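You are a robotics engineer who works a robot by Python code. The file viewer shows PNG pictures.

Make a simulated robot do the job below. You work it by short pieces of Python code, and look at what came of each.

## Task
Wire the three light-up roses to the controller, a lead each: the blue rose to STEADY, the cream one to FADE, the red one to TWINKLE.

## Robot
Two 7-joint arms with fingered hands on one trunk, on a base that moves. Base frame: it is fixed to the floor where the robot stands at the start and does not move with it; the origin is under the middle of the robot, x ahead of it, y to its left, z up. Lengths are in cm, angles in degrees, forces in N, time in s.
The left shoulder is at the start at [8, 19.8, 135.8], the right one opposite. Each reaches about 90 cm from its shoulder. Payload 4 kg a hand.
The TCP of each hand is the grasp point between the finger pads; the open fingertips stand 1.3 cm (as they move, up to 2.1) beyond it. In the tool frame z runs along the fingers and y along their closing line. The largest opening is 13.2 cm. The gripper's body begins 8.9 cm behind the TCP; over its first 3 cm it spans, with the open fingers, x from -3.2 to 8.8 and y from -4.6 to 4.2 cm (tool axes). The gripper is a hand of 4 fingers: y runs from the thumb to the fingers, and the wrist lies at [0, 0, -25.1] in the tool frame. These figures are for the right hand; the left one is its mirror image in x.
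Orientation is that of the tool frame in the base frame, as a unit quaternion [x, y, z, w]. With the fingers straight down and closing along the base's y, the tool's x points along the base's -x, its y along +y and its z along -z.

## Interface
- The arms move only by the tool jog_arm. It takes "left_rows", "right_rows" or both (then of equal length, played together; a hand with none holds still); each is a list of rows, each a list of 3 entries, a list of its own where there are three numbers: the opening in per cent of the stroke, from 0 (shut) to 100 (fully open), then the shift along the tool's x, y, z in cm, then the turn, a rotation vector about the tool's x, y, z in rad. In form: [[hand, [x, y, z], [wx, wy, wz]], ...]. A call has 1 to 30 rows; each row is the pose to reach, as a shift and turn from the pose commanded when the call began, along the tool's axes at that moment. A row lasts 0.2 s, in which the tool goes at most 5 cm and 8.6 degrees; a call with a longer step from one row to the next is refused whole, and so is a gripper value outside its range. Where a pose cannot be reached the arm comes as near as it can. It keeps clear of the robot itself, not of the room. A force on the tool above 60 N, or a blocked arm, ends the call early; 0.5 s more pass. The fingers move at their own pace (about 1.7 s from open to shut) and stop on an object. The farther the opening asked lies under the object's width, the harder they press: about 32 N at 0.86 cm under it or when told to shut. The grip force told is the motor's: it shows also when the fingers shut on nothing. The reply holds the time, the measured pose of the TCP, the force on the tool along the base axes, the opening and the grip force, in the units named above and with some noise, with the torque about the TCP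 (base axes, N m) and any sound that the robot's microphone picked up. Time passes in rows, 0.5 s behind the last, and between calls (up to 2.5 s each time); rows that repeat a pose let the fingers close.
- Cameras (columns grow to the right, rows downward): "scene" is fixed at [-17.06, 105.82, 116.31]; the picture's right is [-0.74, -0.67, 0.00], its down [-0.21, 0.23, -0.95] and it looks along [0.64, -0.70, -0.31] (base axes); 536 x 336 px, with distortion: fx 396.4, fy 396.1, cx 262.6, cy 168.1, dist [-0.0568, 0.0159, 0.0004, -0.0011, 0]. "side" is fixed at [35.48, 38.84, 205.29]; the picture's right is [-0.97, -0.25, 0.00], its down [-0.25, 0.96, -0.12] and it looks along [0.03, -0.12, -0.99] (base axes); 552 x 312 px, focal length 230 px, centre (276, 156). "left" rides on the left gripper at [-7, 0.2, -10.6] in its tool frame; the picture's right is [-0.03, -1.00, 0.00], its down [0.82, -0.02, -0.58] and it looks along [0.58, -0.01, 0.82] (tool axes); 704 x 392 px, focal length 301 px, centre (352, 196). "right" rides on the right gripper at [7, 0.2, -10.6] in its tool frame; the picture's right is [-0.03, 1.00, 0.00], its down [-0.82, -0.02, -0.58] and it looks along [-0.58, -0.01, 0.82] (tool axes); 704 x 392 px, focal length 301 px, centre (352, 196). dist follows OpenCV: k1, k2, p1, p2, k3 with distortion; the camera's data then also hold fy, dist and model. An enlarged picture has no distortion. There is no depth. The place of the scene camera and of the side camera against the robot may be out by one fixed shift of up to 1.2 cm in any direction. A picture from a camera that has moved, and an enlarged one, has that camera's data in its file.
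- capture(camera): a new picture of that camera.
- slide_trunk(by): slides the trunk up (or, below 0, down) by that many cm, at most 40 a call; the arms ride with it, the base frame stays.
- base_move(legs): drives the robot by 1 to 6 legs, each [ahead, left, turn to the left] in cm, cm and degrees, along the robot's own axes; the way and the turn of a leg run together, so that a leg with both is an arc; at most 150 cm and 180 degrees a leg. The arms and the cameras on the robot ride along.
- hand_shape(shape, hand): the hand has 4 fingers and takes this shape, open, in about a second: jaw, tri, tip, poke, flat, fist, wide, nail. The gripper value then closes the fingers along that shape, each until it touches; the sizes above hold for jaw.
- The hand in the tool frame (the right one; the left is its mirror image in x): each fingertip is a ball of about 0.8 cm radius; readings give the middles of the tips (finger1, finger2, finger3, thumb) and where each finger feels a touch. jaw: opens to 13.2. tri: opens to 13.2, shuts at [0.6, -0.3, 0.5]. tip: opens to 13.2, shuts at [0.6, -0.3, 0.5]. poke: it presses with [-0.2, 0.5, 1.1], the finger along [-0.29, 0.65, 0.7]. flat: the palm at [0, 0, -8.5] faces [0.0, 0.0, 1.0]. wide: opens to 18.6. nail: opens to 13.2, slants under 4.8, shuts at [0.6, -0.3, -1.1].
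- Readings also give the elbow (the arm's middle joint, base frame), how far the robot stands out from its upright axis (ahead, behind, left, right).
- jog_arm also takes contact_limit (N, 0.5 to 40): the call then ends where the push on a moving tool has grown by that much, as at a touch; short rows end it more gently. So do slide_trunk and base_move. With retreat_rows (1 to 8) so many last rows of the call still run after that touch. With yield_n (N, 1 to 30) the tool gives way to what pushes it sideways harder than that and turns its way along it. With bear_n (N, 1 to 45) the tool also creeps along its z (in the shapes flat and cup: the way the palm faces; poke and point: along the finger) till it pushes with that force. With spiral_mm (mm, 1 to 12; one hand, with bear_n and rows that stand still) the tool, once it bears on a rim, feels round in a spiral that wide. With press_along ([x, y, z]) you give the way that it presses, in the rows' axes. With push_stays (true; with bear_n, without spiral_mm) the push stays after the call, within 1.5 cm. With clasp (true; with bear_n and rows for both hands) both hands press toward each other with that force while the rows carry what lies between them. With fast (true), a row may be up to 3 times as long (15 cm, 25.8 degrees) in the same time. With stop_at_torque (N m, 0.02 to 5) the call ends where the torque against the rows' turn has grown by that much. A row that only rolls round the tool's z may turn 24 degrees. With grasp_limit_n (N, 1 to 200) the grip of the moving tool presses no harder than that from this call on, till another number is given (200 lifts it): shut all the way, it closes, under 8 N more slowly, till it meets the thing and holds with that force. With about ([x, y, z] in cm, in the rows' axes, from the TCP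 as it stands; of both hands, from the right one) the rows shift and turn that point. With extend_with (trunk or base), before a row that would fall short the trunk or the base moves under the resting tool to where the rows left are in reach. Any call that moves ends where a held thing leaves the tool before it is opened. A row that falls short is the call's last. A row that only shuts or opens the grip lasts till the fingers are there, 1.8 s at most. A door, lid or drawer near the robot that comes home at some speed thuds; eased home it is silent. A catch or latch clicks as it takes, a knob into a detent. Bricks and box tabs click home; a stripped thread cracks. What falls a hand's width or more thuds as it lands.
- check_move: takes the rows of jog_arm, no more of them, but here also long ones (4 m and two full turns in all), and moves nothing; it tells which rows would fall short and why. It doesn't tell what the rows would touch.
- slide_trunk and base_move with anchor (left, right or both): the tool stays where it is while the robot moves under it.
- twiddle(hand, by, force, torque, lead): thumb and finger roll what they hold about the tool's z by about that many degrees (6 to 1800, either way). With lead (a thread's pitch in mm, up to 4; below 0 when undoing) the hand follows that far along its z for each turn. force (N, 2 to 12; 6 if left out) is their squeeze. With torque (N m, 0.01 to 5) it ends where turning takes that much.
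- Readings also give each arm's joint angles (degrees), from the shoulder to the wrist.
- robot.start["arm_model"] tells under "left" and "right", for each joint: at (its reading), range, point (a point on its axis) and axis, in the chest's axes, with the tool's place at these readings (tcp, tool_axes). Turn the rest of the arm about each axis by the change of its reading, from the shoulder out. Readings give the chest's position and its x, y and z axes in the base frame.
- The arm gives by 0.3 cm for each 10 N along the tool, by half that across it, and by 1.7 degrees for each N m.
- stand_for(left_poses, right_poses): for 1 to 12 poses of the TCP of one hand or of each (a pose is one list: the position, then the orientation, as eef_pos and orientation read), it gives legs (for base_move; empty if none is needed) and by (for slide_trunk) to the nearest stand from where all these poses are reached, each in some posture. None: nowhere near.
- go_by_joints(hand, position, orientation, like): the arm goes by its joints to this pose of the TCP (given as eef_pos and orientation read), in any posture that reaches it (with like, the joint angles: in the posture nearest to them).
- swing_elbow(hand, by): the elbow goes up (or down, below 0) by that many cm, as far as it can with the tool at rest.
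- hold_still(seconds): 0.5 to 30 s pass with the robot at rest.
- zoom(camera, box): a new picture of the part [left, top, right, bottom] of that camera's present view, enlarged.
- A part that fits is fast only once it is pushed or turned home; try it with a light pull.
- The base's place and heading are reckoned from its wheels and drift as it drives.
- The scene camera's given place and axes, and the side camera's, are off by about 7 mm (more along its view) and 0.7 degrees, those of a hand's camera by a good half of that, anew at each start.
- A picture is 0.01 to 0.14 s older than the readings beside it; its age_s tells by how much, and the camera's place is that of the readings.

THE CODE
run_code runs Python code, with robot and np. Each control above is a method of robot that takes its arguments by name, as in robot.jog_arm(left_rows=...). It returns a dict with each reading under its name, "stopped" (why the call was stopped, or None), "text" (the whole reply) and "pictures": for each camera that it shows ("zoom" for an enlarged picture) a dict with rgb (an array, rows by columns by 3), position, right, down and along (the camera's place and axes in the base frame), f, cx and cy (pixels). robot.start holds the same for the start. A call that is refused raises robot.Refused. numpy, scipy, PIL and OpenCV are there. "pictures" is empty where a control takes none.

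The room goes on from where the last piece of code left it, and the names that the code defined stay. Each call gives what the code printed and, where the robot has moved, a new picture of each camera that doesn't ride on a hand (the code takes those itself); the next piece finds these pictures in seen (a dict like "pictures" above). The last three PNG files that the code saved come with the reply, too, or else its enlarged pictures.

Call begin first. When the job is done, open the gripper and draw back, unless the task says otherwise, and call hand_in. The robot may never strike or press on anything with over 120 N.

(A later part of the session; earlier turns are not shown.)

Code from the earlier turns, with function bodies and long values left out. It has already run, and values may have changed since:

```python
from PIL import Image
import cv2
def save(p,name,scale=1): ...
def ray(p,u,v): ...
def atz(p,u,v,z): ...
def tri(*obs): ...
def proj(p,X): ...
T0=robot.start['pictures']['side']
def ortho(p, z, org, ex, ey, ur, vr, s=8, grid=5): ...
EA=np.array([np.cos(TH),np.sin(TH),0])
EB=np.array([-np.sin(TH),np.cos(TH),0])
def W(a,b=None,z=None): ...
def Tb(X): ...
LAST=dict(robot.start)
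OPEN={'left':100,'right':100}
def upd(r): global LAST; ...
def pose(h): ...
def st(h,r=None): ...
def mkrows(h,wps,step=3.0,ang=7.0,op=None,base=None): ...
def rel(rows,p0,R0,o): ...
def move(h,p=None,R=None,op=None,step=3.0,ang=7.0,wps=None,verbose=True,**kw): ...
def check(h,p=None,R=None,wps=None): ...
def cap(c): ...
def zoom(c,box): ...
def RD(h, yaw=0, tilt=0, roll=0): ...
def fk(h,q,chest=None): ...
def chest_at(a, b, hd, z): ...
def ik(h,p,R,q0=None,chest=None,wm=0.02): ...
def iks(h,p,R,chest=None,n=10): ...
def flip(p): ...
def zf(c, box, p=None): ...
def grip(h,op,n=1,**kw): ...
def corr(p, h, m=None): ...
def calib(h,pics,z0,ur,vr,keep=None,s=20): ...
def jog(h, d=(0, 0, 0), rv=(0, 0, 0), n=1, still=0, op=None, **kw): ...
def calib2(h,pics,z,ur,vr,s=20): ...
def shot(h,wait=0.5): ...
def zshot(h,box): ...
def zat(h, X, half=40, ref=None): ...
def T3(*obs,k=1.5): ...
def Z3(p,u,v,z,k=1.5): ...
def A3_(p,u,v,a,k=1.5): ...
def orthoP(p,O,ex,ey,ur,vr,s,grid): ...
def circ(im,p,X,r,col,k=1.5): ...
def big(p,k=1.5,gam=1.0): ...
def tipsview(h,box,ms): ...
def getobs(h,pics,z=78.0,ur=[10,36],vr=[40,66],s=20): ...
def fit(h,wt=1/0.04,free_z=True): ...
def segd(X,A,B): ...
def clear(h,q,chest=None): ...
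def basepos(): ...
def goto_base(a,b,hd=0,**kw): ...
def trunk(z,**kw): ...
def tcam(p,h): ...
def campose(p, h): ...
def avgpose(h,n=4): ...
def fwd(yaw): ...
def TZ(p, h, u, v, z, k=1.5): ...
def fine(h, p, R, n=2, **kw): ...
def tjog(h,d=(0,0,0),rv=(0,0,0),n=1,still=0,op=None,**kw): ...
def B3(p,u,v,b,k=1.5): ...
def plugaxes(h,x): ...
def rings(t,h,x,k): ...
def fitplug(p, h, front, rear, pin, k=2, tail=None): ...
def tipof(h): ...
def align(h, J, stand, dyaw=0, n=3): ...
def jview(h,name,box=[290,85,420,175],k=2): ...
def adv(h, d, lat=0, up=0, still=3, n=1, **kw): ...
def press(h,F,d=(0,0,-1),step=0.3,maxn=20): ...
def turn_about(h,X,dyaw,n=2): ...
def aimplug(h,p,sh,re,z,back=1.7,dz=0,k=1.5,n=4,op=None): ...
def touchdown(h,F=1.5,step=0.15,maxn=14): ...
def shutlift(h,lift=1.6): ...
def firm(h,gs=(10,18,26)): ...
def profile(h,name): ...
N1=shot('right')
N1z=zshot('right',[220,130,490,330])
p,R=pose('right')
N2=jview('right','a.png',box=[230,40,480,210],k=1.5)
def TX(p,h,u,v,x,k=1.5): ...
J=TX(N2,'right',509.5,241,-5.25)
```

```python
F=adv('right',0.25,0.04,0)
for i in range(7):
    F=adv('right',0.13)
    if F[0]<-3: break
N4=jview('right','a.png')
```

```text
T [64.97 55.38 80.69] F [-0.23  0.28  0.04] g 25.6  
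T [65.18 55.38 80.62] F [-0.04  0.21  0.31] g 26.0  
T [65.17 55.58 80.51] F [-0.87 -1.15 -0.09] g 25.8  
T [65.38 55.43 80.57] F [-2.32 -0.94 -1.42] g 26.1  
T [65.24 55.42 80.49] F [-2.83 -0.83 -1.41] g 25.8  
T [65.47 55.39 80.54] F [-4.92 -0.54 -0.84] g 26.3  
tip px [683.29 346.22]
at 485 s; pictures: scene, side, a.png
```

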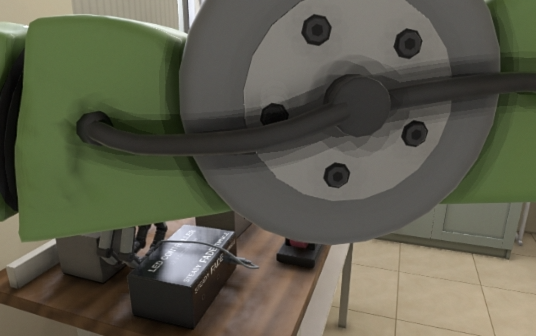

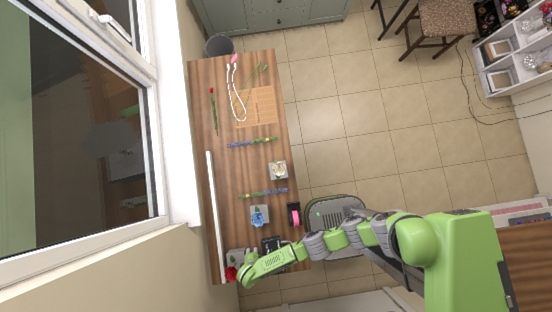

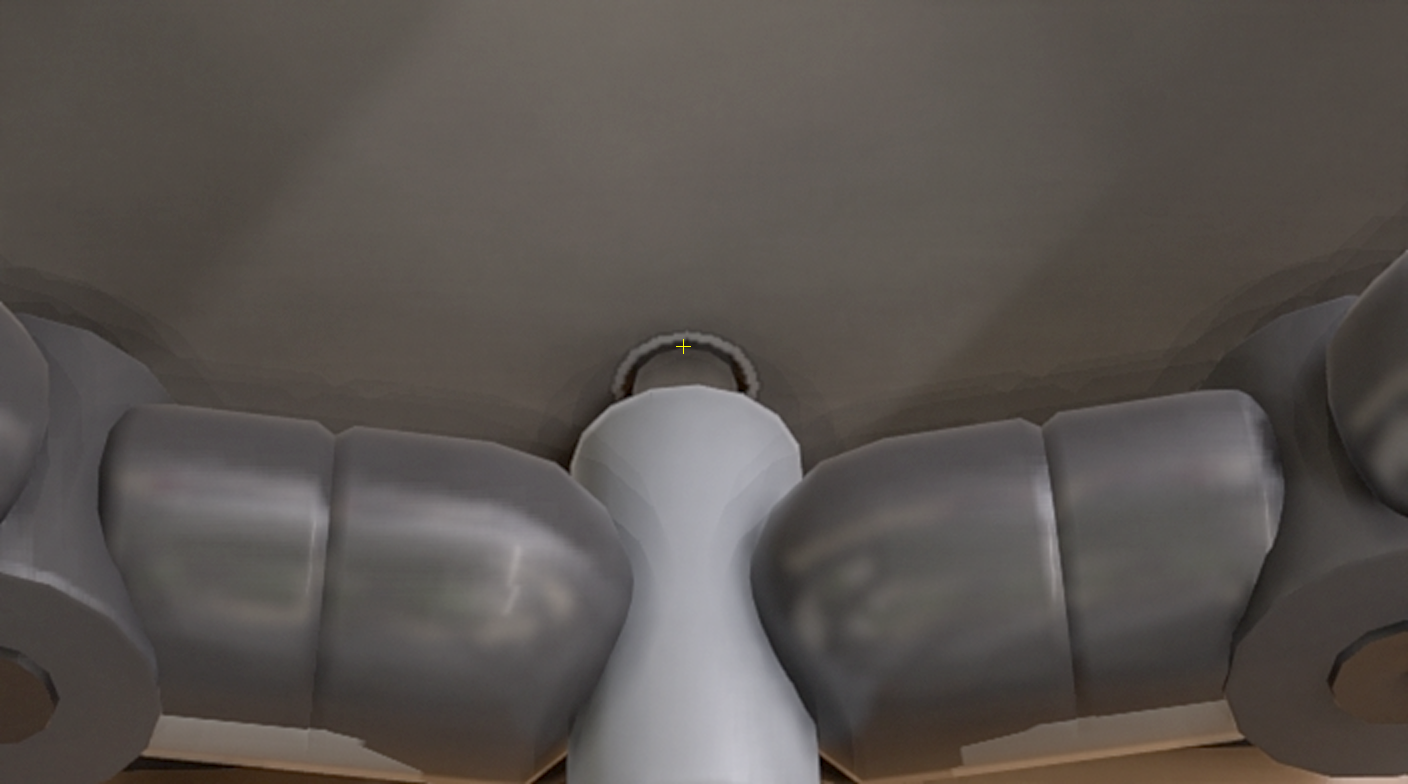

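```python
def sidebox(X,half=12):
    u,v=proj(T0,X);return [u-half*1.77,v-half,u+half*1.77,v+half]
def shiftof(a,b,roi):
    x0,y0,x1,y1=roi
    A=cv2.cvtColor(np.asarray(a['rgb']).astype(np.uint8),cv2.COLOR_RGB2GRAY);B=cv2.cvtColor(np.asarray(b['rgb']).astype(np.uint8),cv2.COLOR_RGB2GRAY)
    m=cv2.matchTemplate(B,A[y0:y1,x0:x1],cv2.TM_CCOEFF_NORMED);_,c,_,l=cv2.minMaxLoc(m);return (l[0]-x0)/a['f']*115,(l[1]-y0)/a['f']*115,c
def pushin(h,steps=8,Fmax=13,box=None,roi=None,step=0.13):
    F=Tb(LAST[h+'_wrist_force']);ref=zoom('side',box) if box else None
    for i in range(steps):
        F=adv(h,step,float(np.clip(F[1]*0.015,-.05,.05)),float(np.clip(F[2]*0.02,-.06,.06)))
        if ref is not None:
            s=shiftof(ref,zoom('side',box),roi);print('     slid',np.round(s,2))
            if np.hypot(s[0],s[1])>0.3: break
        if F[0]<-Fmax or LAST['stopped']: break
    return F
bx=sidebox(W(74,55,90),16);Zr=zoom('side',bx);save(Zr,'b.png')
pushin('right',9,13,bx,(190,60,300,190))
N5=jview('right','a.png')
```

```text
T [65.51 55.44 80.52] F [-5.95 -0.06 -0.59] g 26.0  
     slid [0. 0. 1.]
T [65.54 55.36 80.53] F [-7.22 -0.66  0.4 ] g 25.7  
     slid [0. 0. 1.]
T [65.69 55.43 80.51] F [-8.32  0.56  0.11] g 25.7  
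     slid [0. 0. 1.]
T [65.74 55.46 80.57] F [-10.33   0.24   0.08] g 26.1  
     slid [0. 0. 1.]
T [66.14 55.33 80.59] F [-7.85 -0.5  -0.28] g 26.3  ['heard: snap']
     slid [0. 0. 1.]
T [66.12 55.26 80.57] F [-8.43  0.02  0.7 ] g 25.8  
     slid [0. 0. 1.]
T [66.12 55.25 80.6 ] F [-10.     0.73  -0.47] g 25.6  
     slid [0. 0. 1.]
T [66.14 55.25 80.6 ] F [-12.62   0.22   0.67] g 26.2  
     slid [0. 0. 1.]
T [66.32 55.31 80.55] F [-13.01  -0.22   1.53] g 26.4  
     slid [-0.15  0.05  0.99]
tip px [683.29 346.22]
at 493 s; pictures: scene, side, b.png, a.png
```

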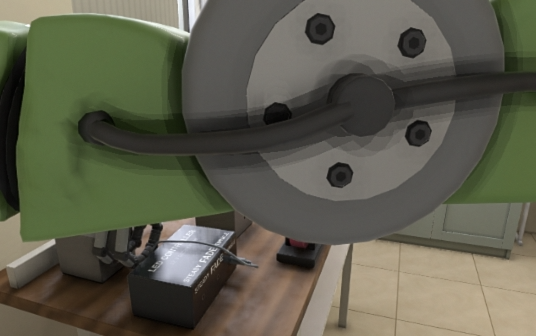

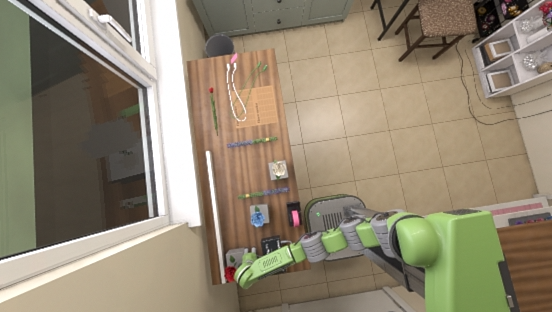

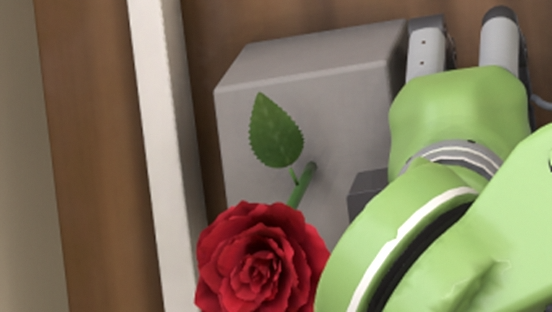

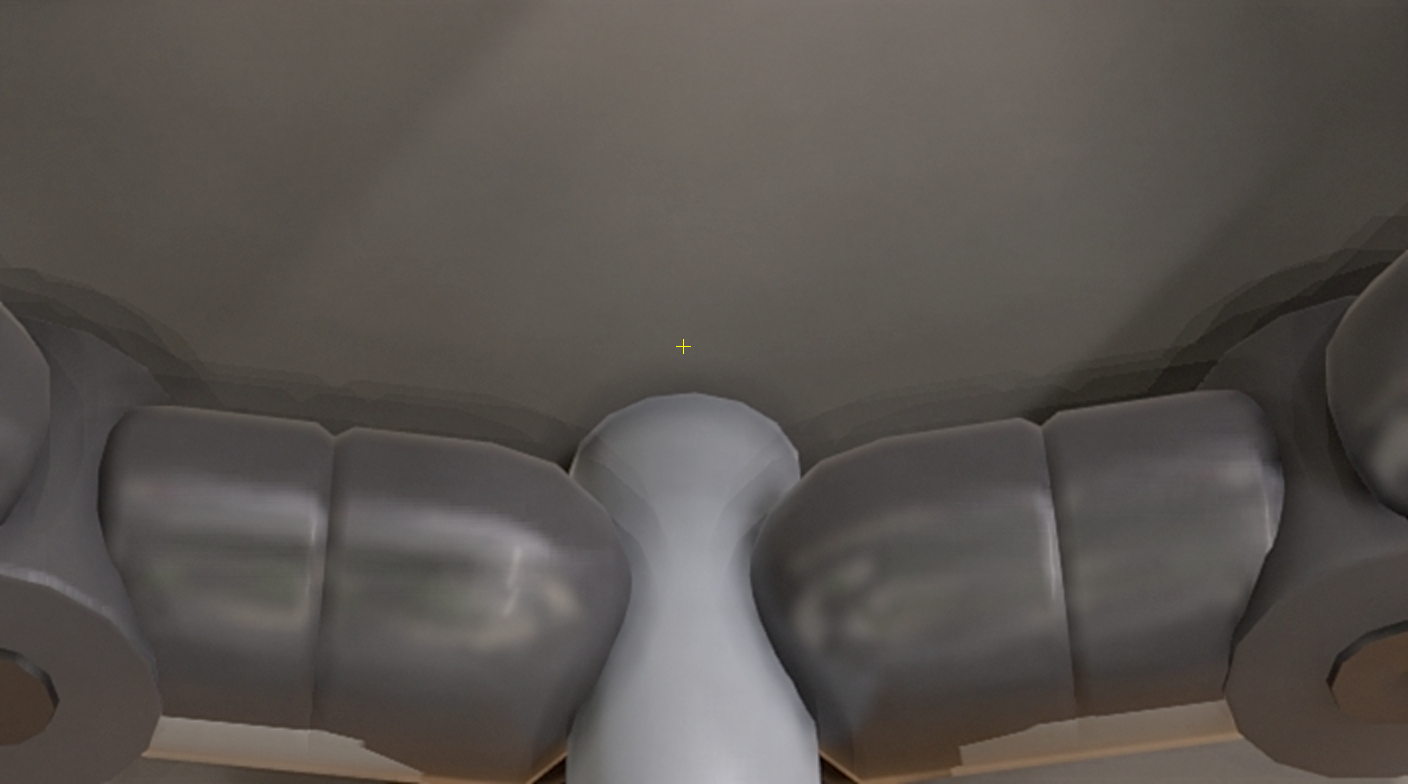

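```python
def pulltest(h,first=-0.5,Ft=2.0):
    F=adv(h,first,n=2)
    for i in range(5):
        if F[0]>Ft: break
        F=adv(h,-0.1)
    for i in range(5):
        if F[0]<1: break
        F=adv(h,0.08)
pulltest('right',-0.55)
r=grip('right',17,n=3);st('right');print(r.get('right_touch'))
r=jog('right',(-0.8,0,2.2),n=6,contact_limit=4);st('right')
Image.fromarray(big(zshot('right',[200,100,510,330]),1.5,0.7)).save('a.png')
r=jog('right',(-0.6,0,5),n=8,contact_limit=4);st('right')
r=jog('right',(-8,0,5),n=8);st('right')
save(shot('right'),'b.png',1.5)
```

```text
T [66.31 55.32 80.58] F [-2.44 -1.24 -2.28] g 26.2  
T [66.27 55.33 80.6 ] F [ 0.82 -0.66 -1.22] g 25.6  
T [66.23 55.48 80.63] F [ 4.26 -0.09 -1.28] g 26.2  
T [66.23 55.48 80.63] F [ 3.06 -0.24 -1.  ] g 26.1  
T [66.24 55.49 80.61] F [ 0.19 -1.23 -0.69] g 25.9  
right T [66.38 55.52 80.67] x [-1.    0.01 -0.  ] z [ 0.  0. -1.] F [ 0.68 -0.18 -0.1 ] w 2.3 g 0.0 stop None t 499.3
None
right T [65.41 55.46 82.93] x [-1.    0.01 -0.  ] z [ 0.  0. -1.] F [ 0.5  -0.87 -0.1 ] w 2.3 g 0.1 stop None t 501.0
right T [64.77 55.24 87.63] x [-1.    0.01 -0.  ] z [ 0.  0. -1.] F [-0.28  0.12  0.6 ] w 2.31 g 0.0 stop None t 503.5
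right T [56.86 55.45 92.92] x [-1.    0.01 -0.  ] z [ 0.  0. -1.] F [-1.59 -0.41  0.  ] w 2.31 g 0.0 stop None t 505.6
at 506 s; pictures: scene, side, a.png, b.png
```

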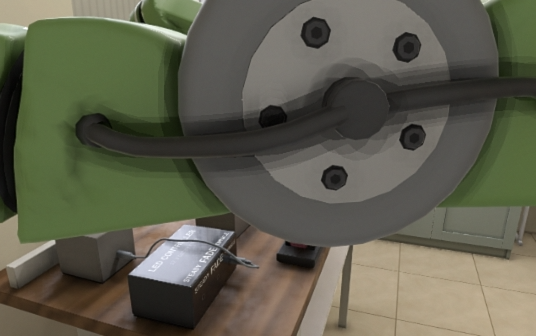

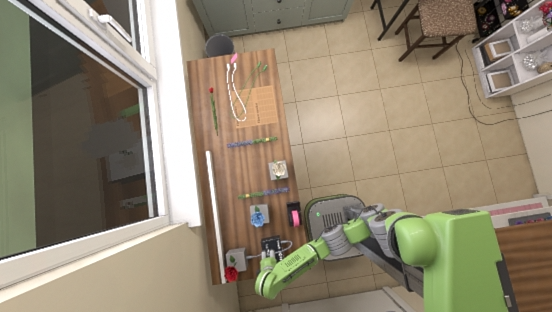

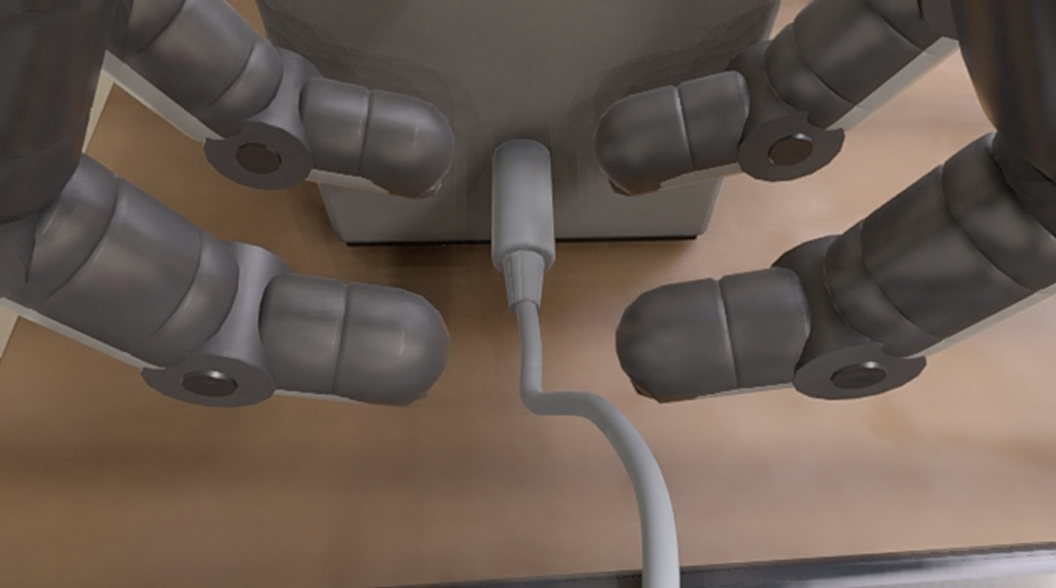

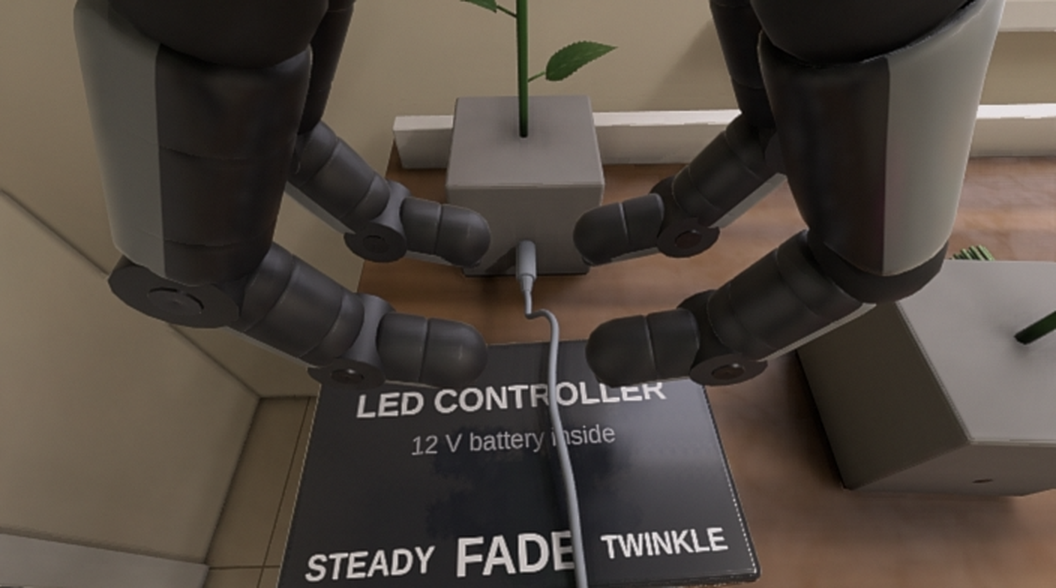

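```python
trunk(135);
move('right',W(42,55,97),RD('right'),op=60,step=1.5)
O1=shot('right');Image.fromarray(big(O1,1.5,0.75)).save('a.png')
Image.fromarray((255*(ortho(O1,85.1,[0,0],-EB,EA,[-66,-44],[38,66],s=28,grid=2)/255.)**0.7).astype(np.uint8)).save('b.png')
save(zoom('scene',[110,200,300,335]),'c.png',1.6)
```

```text
chest 134.6 None
right T [42.24 55.01 97.22] x [-1.  0. -0.] z [ 0.  0. -1.] F [1.34 0.08 0.6 ] w 7.9 g 0.0 stop None t 509.8
at 510 s; pictures: scene, side, a.png, b.png, c.png
```

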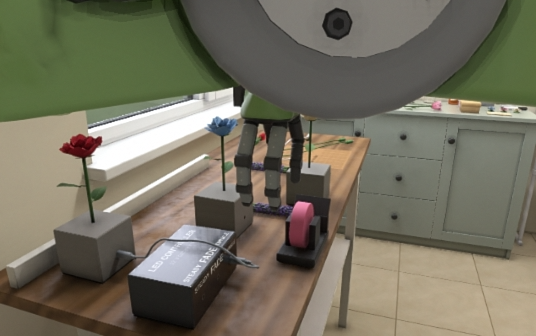

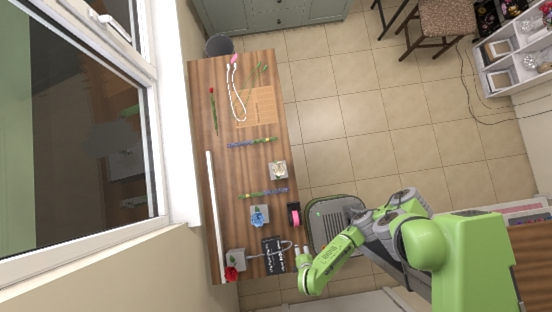

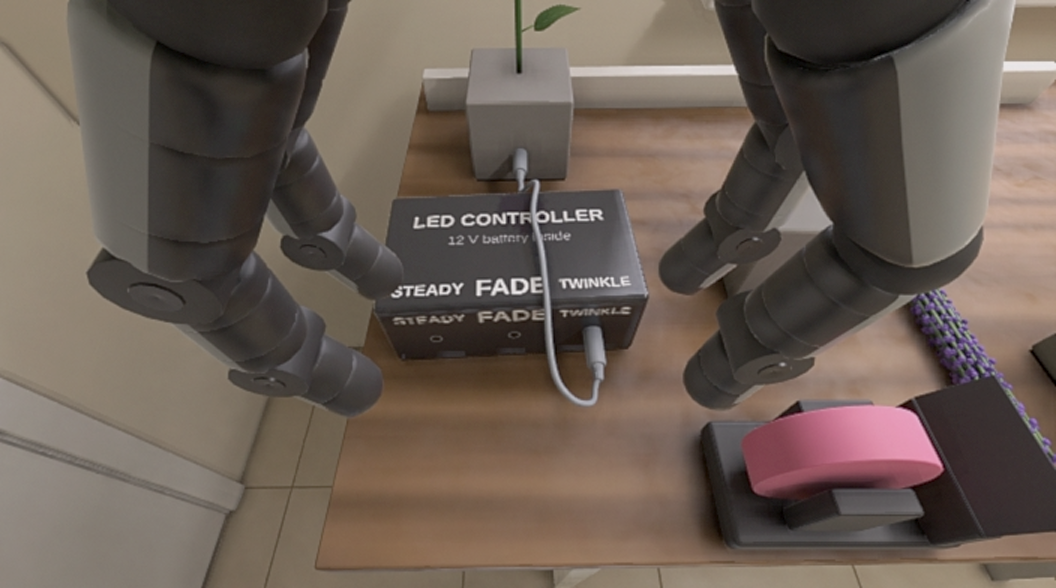

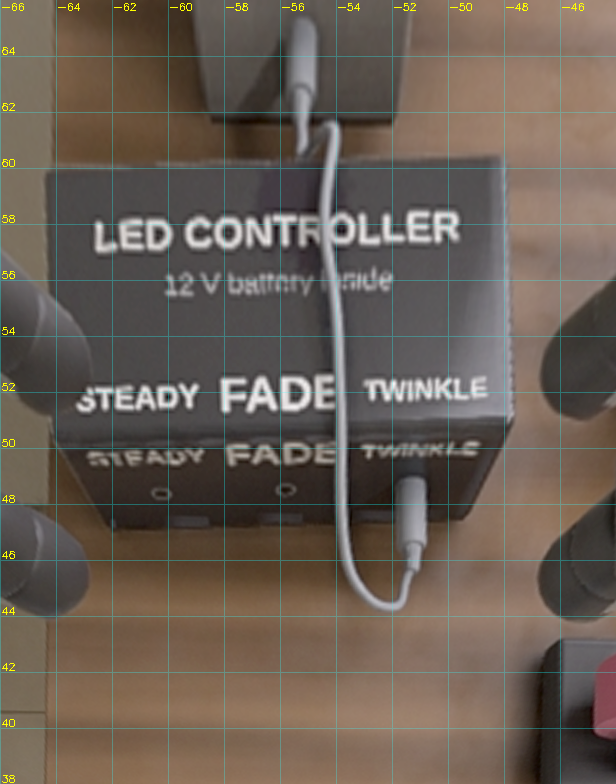

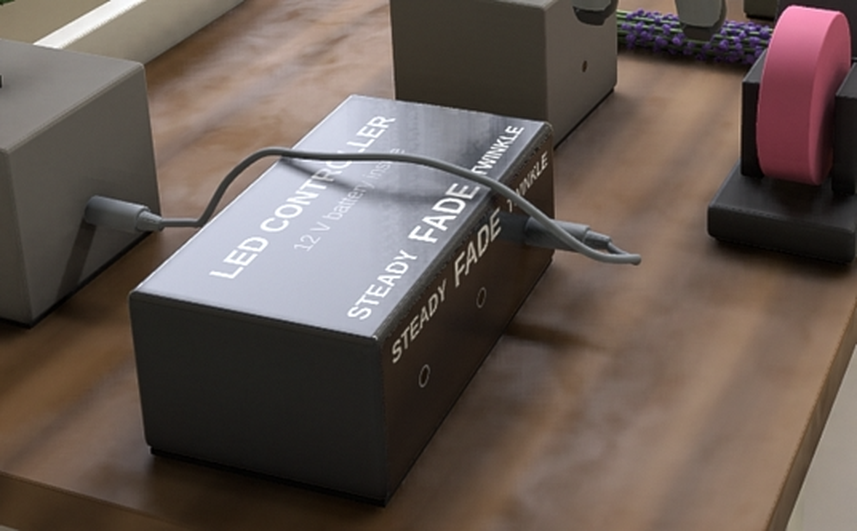

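```python
Rp=RD('right',0,22)
upd(robot.hand_shape(shape='jaw',hand='right'));OPEN['right']=100
move('right',W(44,58,92),Rp,op=1,step=1.5,grasp_limit_n=200)
r=move('right',W(45.5,57.8,82.3),Rp,step=0.6,contact_limit=4)
print(LAST['right_joint angles'])
P1=shot('right');Image.fromarray(big(P1,1.5,0.75)).save('a.png')
save(zoom('scene',[110,200,300,335]),'c.png',1.6)
```

```text
right T [43.69 57.91 92.11] x [-0.93 -0.01 -0.38] z [ 0.38  0.   -0.93] F [ 0.21 -0.53 -0.3 ] w 10.01 g 0.0 stop None t 512.7
right T [45.53 57.78 82.1 ] x [-0.93 -0.01 -0.37] z [ 0.37 -0.   -0.93] F [-0.04 -0.09 -0.4 ] w 0.0 g 31.9 stop None t 517.2
[-36.8, -36.4, 46.2, 89.2, 16.8, -97.8, -23.6]
at 518 s; pictures: scene, side, a.png, c.png
```

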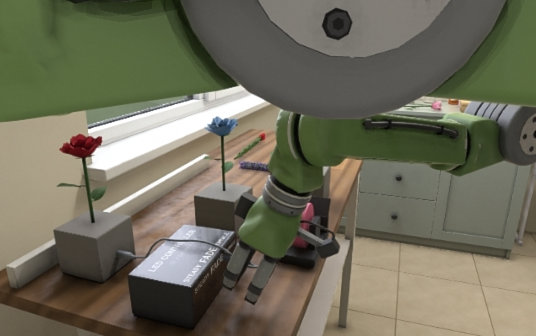

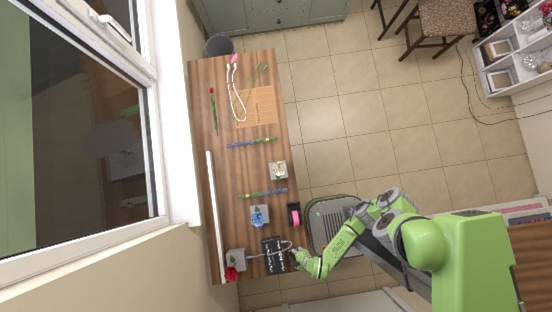

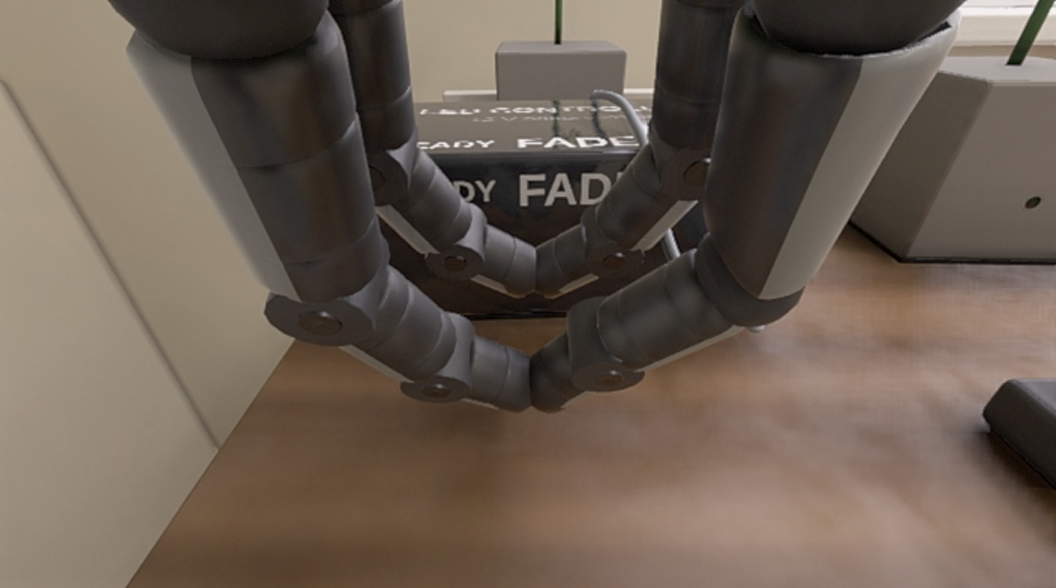

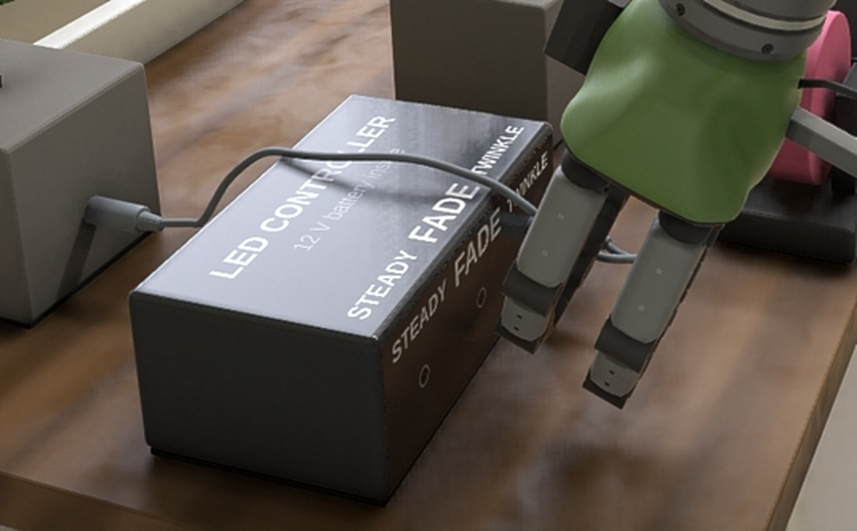

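```python
jog('right',(1.5,0,-0.3),n=4,still=2)
a0=None
for i in range(14):
    r=jog('right',(0.3,0,0),still=3);F=Tb(r['right_mean force']);p=Tb(pose('right')[0]);print(p,F)
    if a0 is None and F[0]<-2.5: a0=p[0]
    if a0 is not None and p[0]-a0>1.6 or F[0]<-18: break
jog('right',(-2,0,0),n=3)
move('right',W(44,56,97),RD('right'),step=1.5)
O2=shot('right')
Image.fromarray((255*(ortho(zshot('right',[200,60,520,330]),85.0,[0,0],-EB,EA,[-66,-44],[38,66],s=28,grid=2)/255.)**0.7).astype(np.uint8)).save('b.png')
save(zoom('scene',[110,200,300,335]),'c.png',1.6)
Zt=zoom('side',[215,225,310,290]);Image.fromarray((255*(ortho(Zt,85.0,[0,0],-EB,EA,[-68,-42],[38,74],s=22,grid=2)/255.)**0.7).astype(np.uint8)).save('a.png')
```

```text
[47.22 57.81 81.57] [-0.23  0.4   0.  ]
[47.62 57.86 81.78] [-0.06 -0.31  0.28]
[47.74 57.69 81.68] [-0.67  0.22  0.34]
[47.75 57.68 81.64] [-7.34  0.01  1.66]
[48.12 57.85 81.67] [-8.12  0.66  1.04]
[48.5  57.71 81.79] [-7.79  0.66  0.33]
[48.78 57.86 81.72] [-7.87  0.32  0.7 ]
[49.07 57.83 81.85] [-7.24  0.71  0.64]
[49.48 57.7  81.78] [-8.04  0.77  0.8 ]
right T [44.05 55.86 96.67] x [-1.  0. -0.] z [ 0. -0. -1.] F [ 0.68 -0.95 -0.1 ] w 0.0 g 32.1 stop None t 530.8
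at 531 s; pictures: scene, side, b.png, c.png, a.png
```

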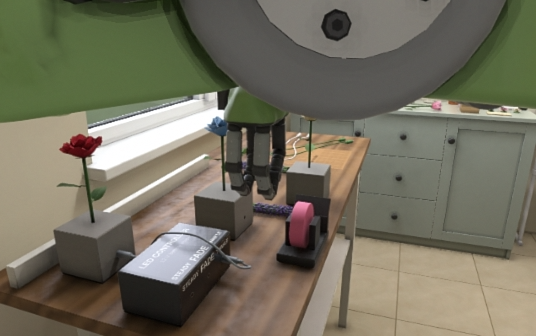

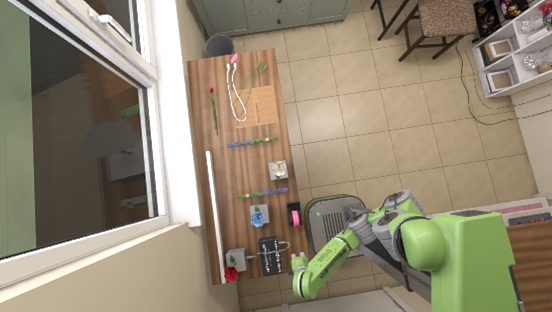

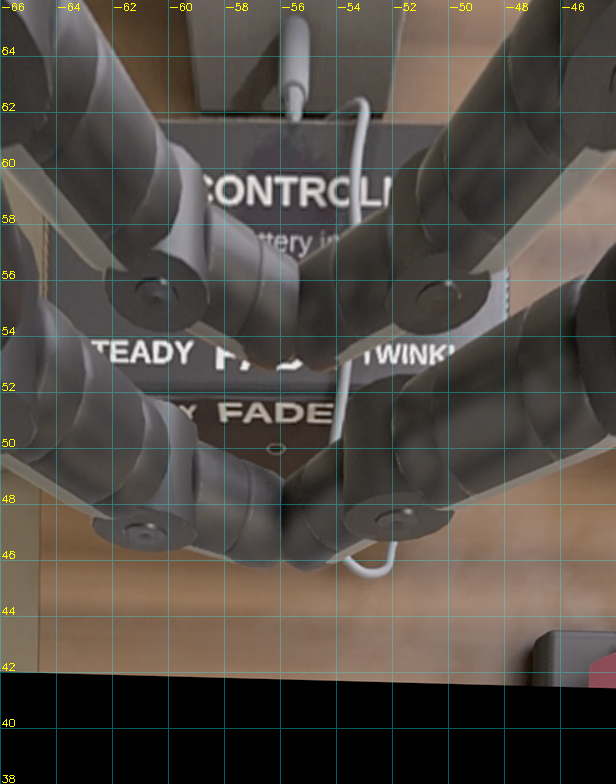

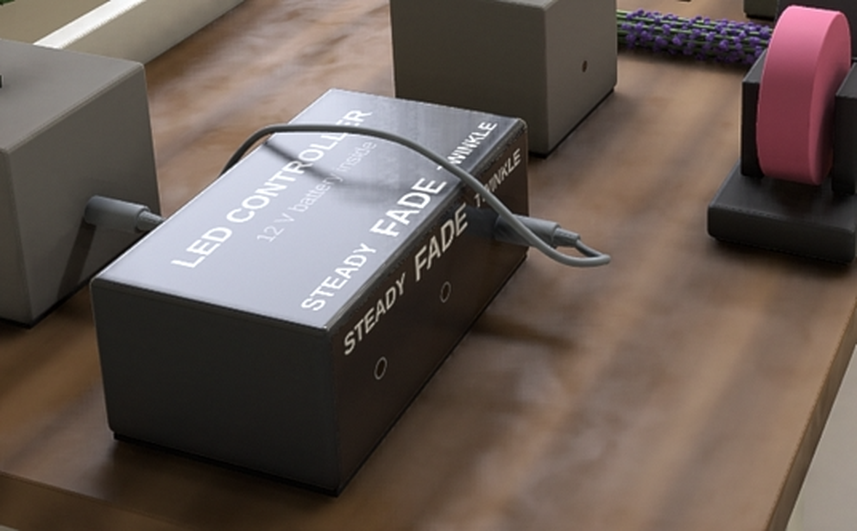

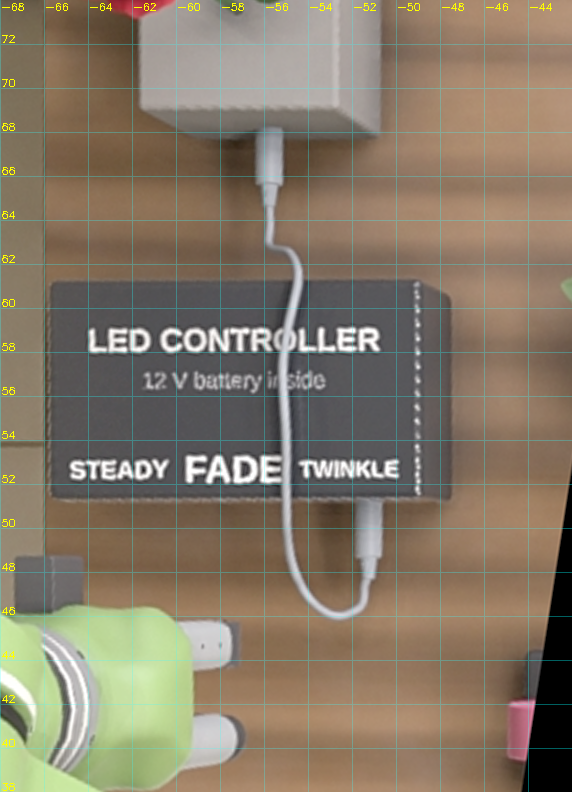

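```python
upd(robot.hand_shape(shape='nail',hand='right'));OPEN['right']=100
grip('right',22,n=2)
move('right',W(54.0,53.6,90),RD('right'),step=1.5)
r=move('right',W(54.0,53.6,85.05),RD('right'),step=0.5,contact_limit=3)
r=grip('right',8,n=2,grasp_limit_n=5)
Image.fromarray(big(zshot('right',[200,100,510,330]),1.5,0.7)).save('a.png')
r=jog('right',(0,-5.2,0.3),n=12,still=2,contact_limit=3);st('right')
Image.fromarray(big(shot('right'),1.5,0.7)).save('b.png')
save(zoom('scene',[110,180,300,335]),'c.png',1.6)
```

```text
right T [54.12 53.76 90.14] x [-1.  0.  0.] z [-0. -0. -1.] F [-0.07 -0.41  0.8 ] w 2.77 g 0.0 stop None t 537.2
right T [53.8  53.61 85.05] x [-1. -0.  0.] z [-0.  0. -1.] F [-0.7  -0.35  0.  ] w 2.77 g 0.1 stop None t 539.8
right T [53.8  48.4  85.47] x [-1. -0.  0.] z [-0.  0. -1.] F [ 0.59  0.62 -0.2 ] w 1.05 g 0.2 stop None t 544.5
at 545 s; pictures: scene, side, a.png, b.png, c.png
```

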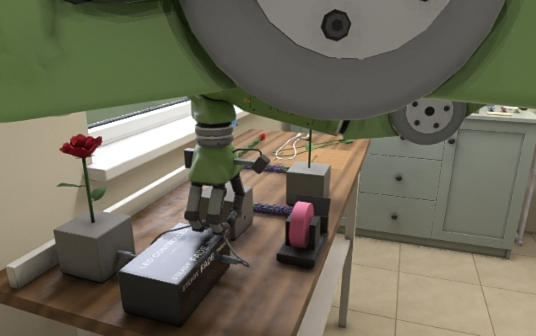

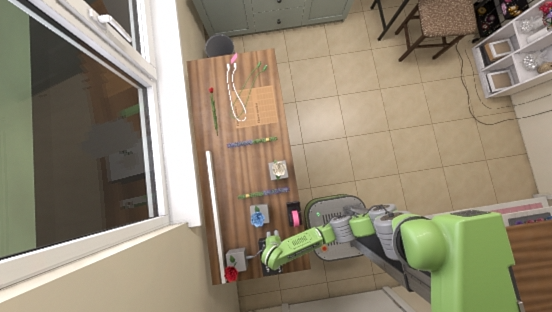

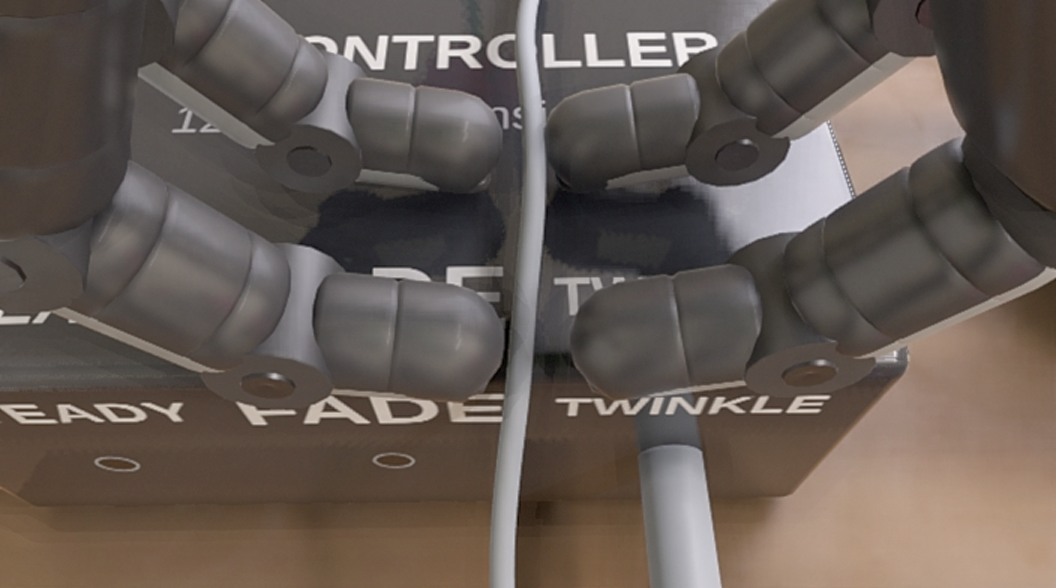

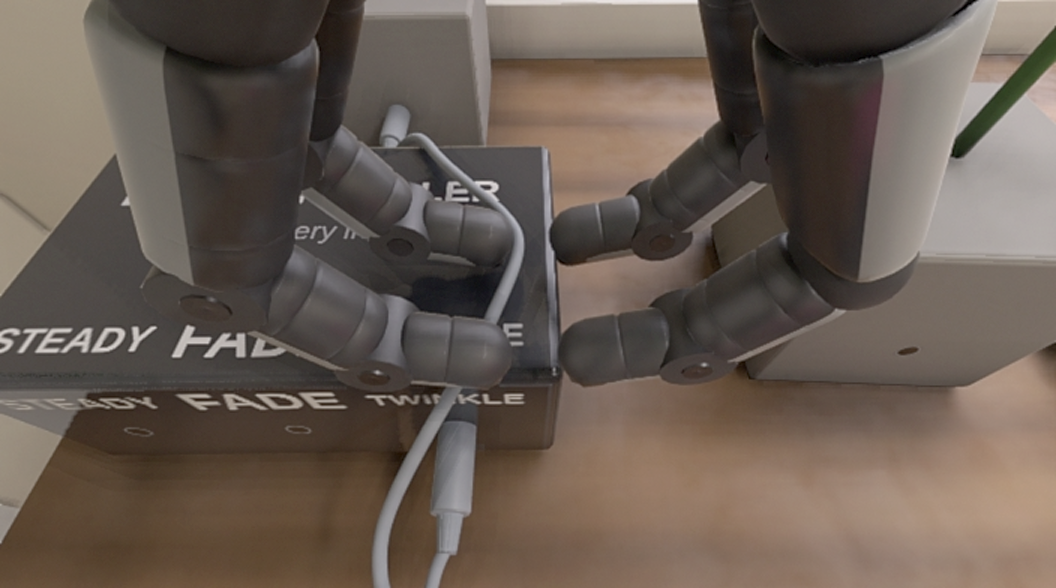

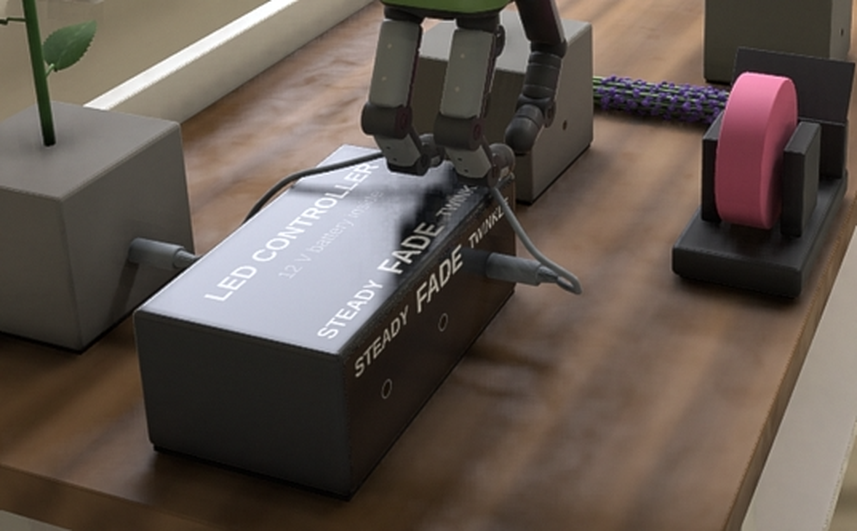

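```python
jog('right',(0,0.8,0),n=2)
grip('right',30,n=2)
jog('right',(0,0,6),n=8,contact_limit=3)
move('right',W(42,56,98),RD('right'),op=60,step=1.5)
Image.fromarray(big(shot('right'),1.5,0.75)).save('a.png')
save(zoom('scene',[110,180,300,335]),'c.png',1.6)
```

```text
right T [42.06 56.07 98.02] x [-1. -0.  0.] z [ 0.  0. -1.] F [ 0.35  0.07 -0.1 ] w 7.96 g 0.0 stop None t 552.5
at 553 s; pictures: scene, side, a.png, c.png
```

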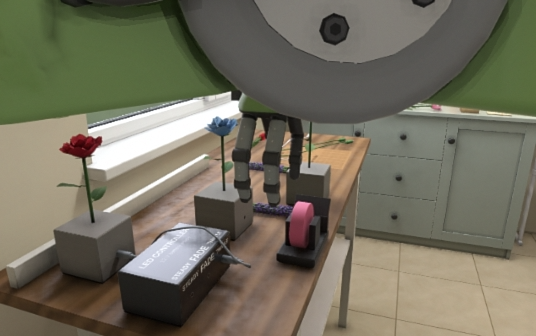

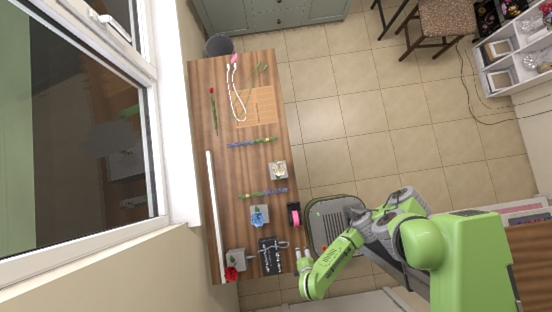

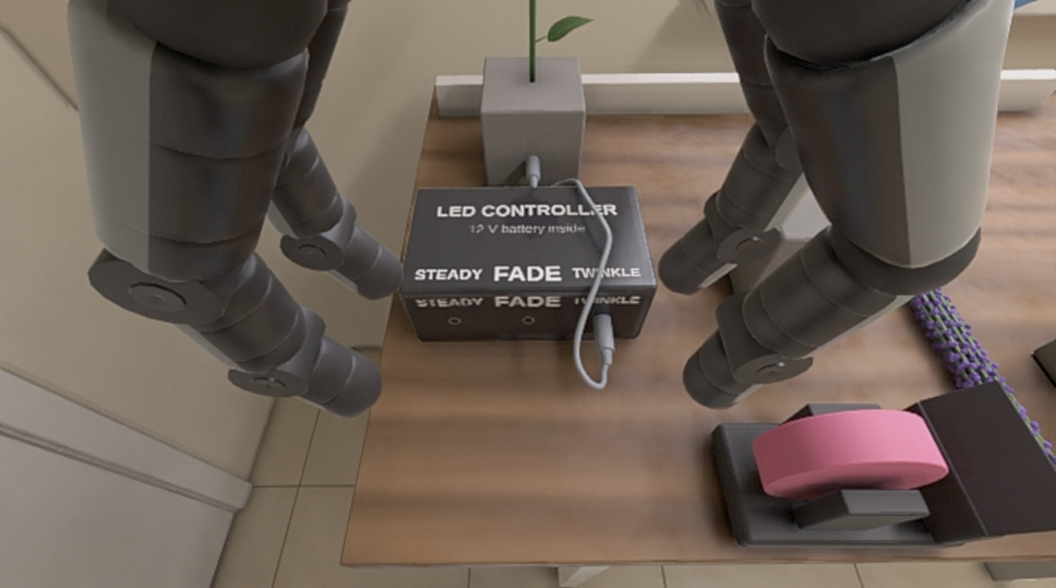

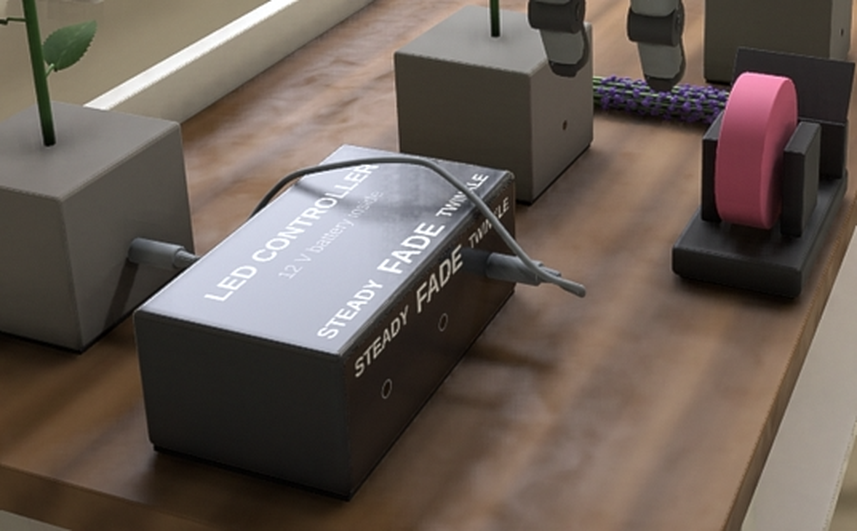

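```python
trunk(142)
b=basepos()
move('right',W(b[0]+46,b[1]-20,116),RD('right',0,25),op=20,step=2.5)
upd(robot.hand_shape(shape='nail',hand='left'));OPEN['left']=100
move('left',wps=[(W(56,86,106),RD('left',20,10)),(W(b[0]+46,b[1]+20,116),RD('left',0,25))],op=20,step=2.5)
print(LAST['left_joint angles'],LAST['right_joint angles'],LAST['stands out'])
Tn=cap('side')
Image.fromarray(ortho(Tn,0,[0,0],-EB,EA,[-60,160],[-110,110],s=4,grid=20)).save('a.png')
```

```text
chest 141.68 None
right T [ 52.22  40.95 116.06] x [-0.91  0.   -0.42] z [ 0.42  0.01 -0.91] F [ 0.63 -0.81 -0.2 ] w 2.55 g 0.0 stop None t 556.8
left T [ 52.11  80.96 116.19] x [ 0.91 -0.    0.42] z [ 0.42  0.   -0.91] F [ 0.13 -0.71  0.6 ] w 2.53 g 0.0 stop None t 561.8
[-0.2, -37.9, 81.3, 94.2, 59.4, -147.3, -30.4] [1.6, -38.0, 81.5, 93.9, 60.5, -147.0, -31.7] [48.3, 27.5, 27.5, 27.5]
at 562 s; pictures: scene, side, a.png
```

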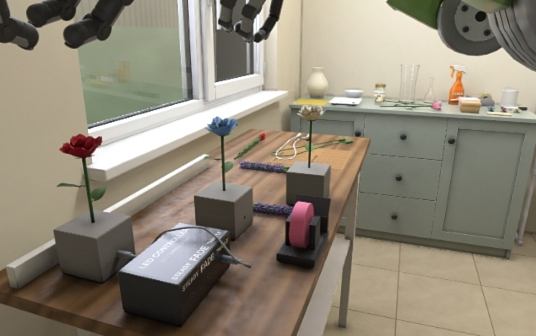

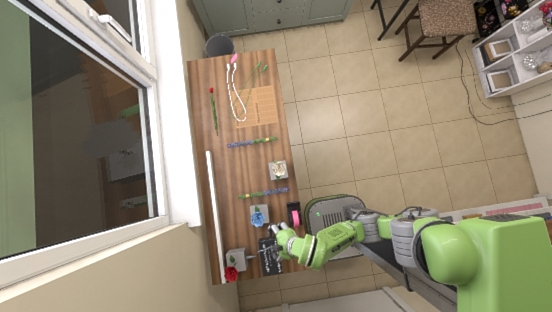

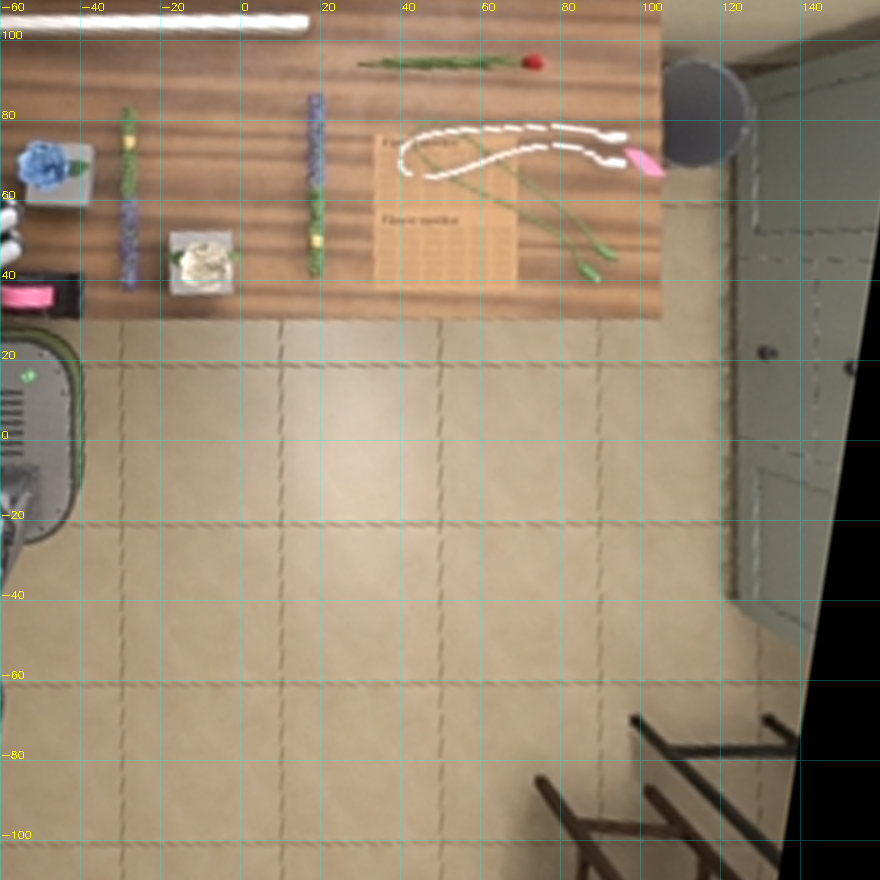

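```python
goto_base(3,-46);st('left');st('right')
move('right',W(46,-82,118),RD('right',0,35),step=2.5)
move('left',W(58,-36,112),RD('left',-45,0),step=2.5)
trunk(130);st('left');st('right')
move('left',W(61,-41,97),RD('left',-90),op=20,step=2)
print(LAST['left_joint angles'])
U1=shot('left');Image.fromarray(big(U1,1.5,0.8)).save('a.png')
```

```text
base [  3.48 -46.64  -0.3 ] None
left T [ 49.27 -27.52 116.22] x [ 0.91 -0.01  0.42] z [ 0.42  0.   -0.91] F [-0.08 -0.18  0.3 ] w 2.53 g 0.1 stop None t 567.7
right T [ 49.12 -67.56 116.02] x [-0.91  0.01 -0.42] z [ 0.42  0.01 -0.91] F [0.17 0.14 0.  ] w 2.55 g 0.2 stop None t 567.7
right T [ 45.95 -81.77 118.22] x [-0.82 -0.   -0.57] z [ 0.57 -0.   -0.82] F [ 0.5  -0.11  0.2 ] w 2.55 g 0.1 stop None t 569.9
left T [ 57.93 -35.88 111.87] x [ 0.71 -0.71 -0.  ] z [-0.  0. -1.] F [0.09 0.72 0.1 ] w 2.53 g 0.0 stop None t 572.1
chest 130.23 None
left T [ 57.84 -35.92  99.54] x [ 0.71 -0.71  0.  ] z [ 0.  0. -1.] F [1.56 0.85 0.6 ] w 2.53 g 0.1 stop None t 574.1
right T [ 45.93 -81.88 105.74] x [-0.82 -0.   -0.57] z [ 0.57 -0.   -0.82] F [-0.33  0.25  0.3 ] w 2.55 g 0.0 stop None t 574.1
left T [ 61.2  -41.02  96.97] x [ 0. -1.  0.] z [ 0. -0. -1.] F [ 0.47  0.34 -1.4 ] w 2.53 g 0.0 stop None t 576.2
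[-15.3, 15.7, 60.1, 35.9, 58.1, -145.3, -106.1]
at 577 s; pictures: scene, side, a.png
```

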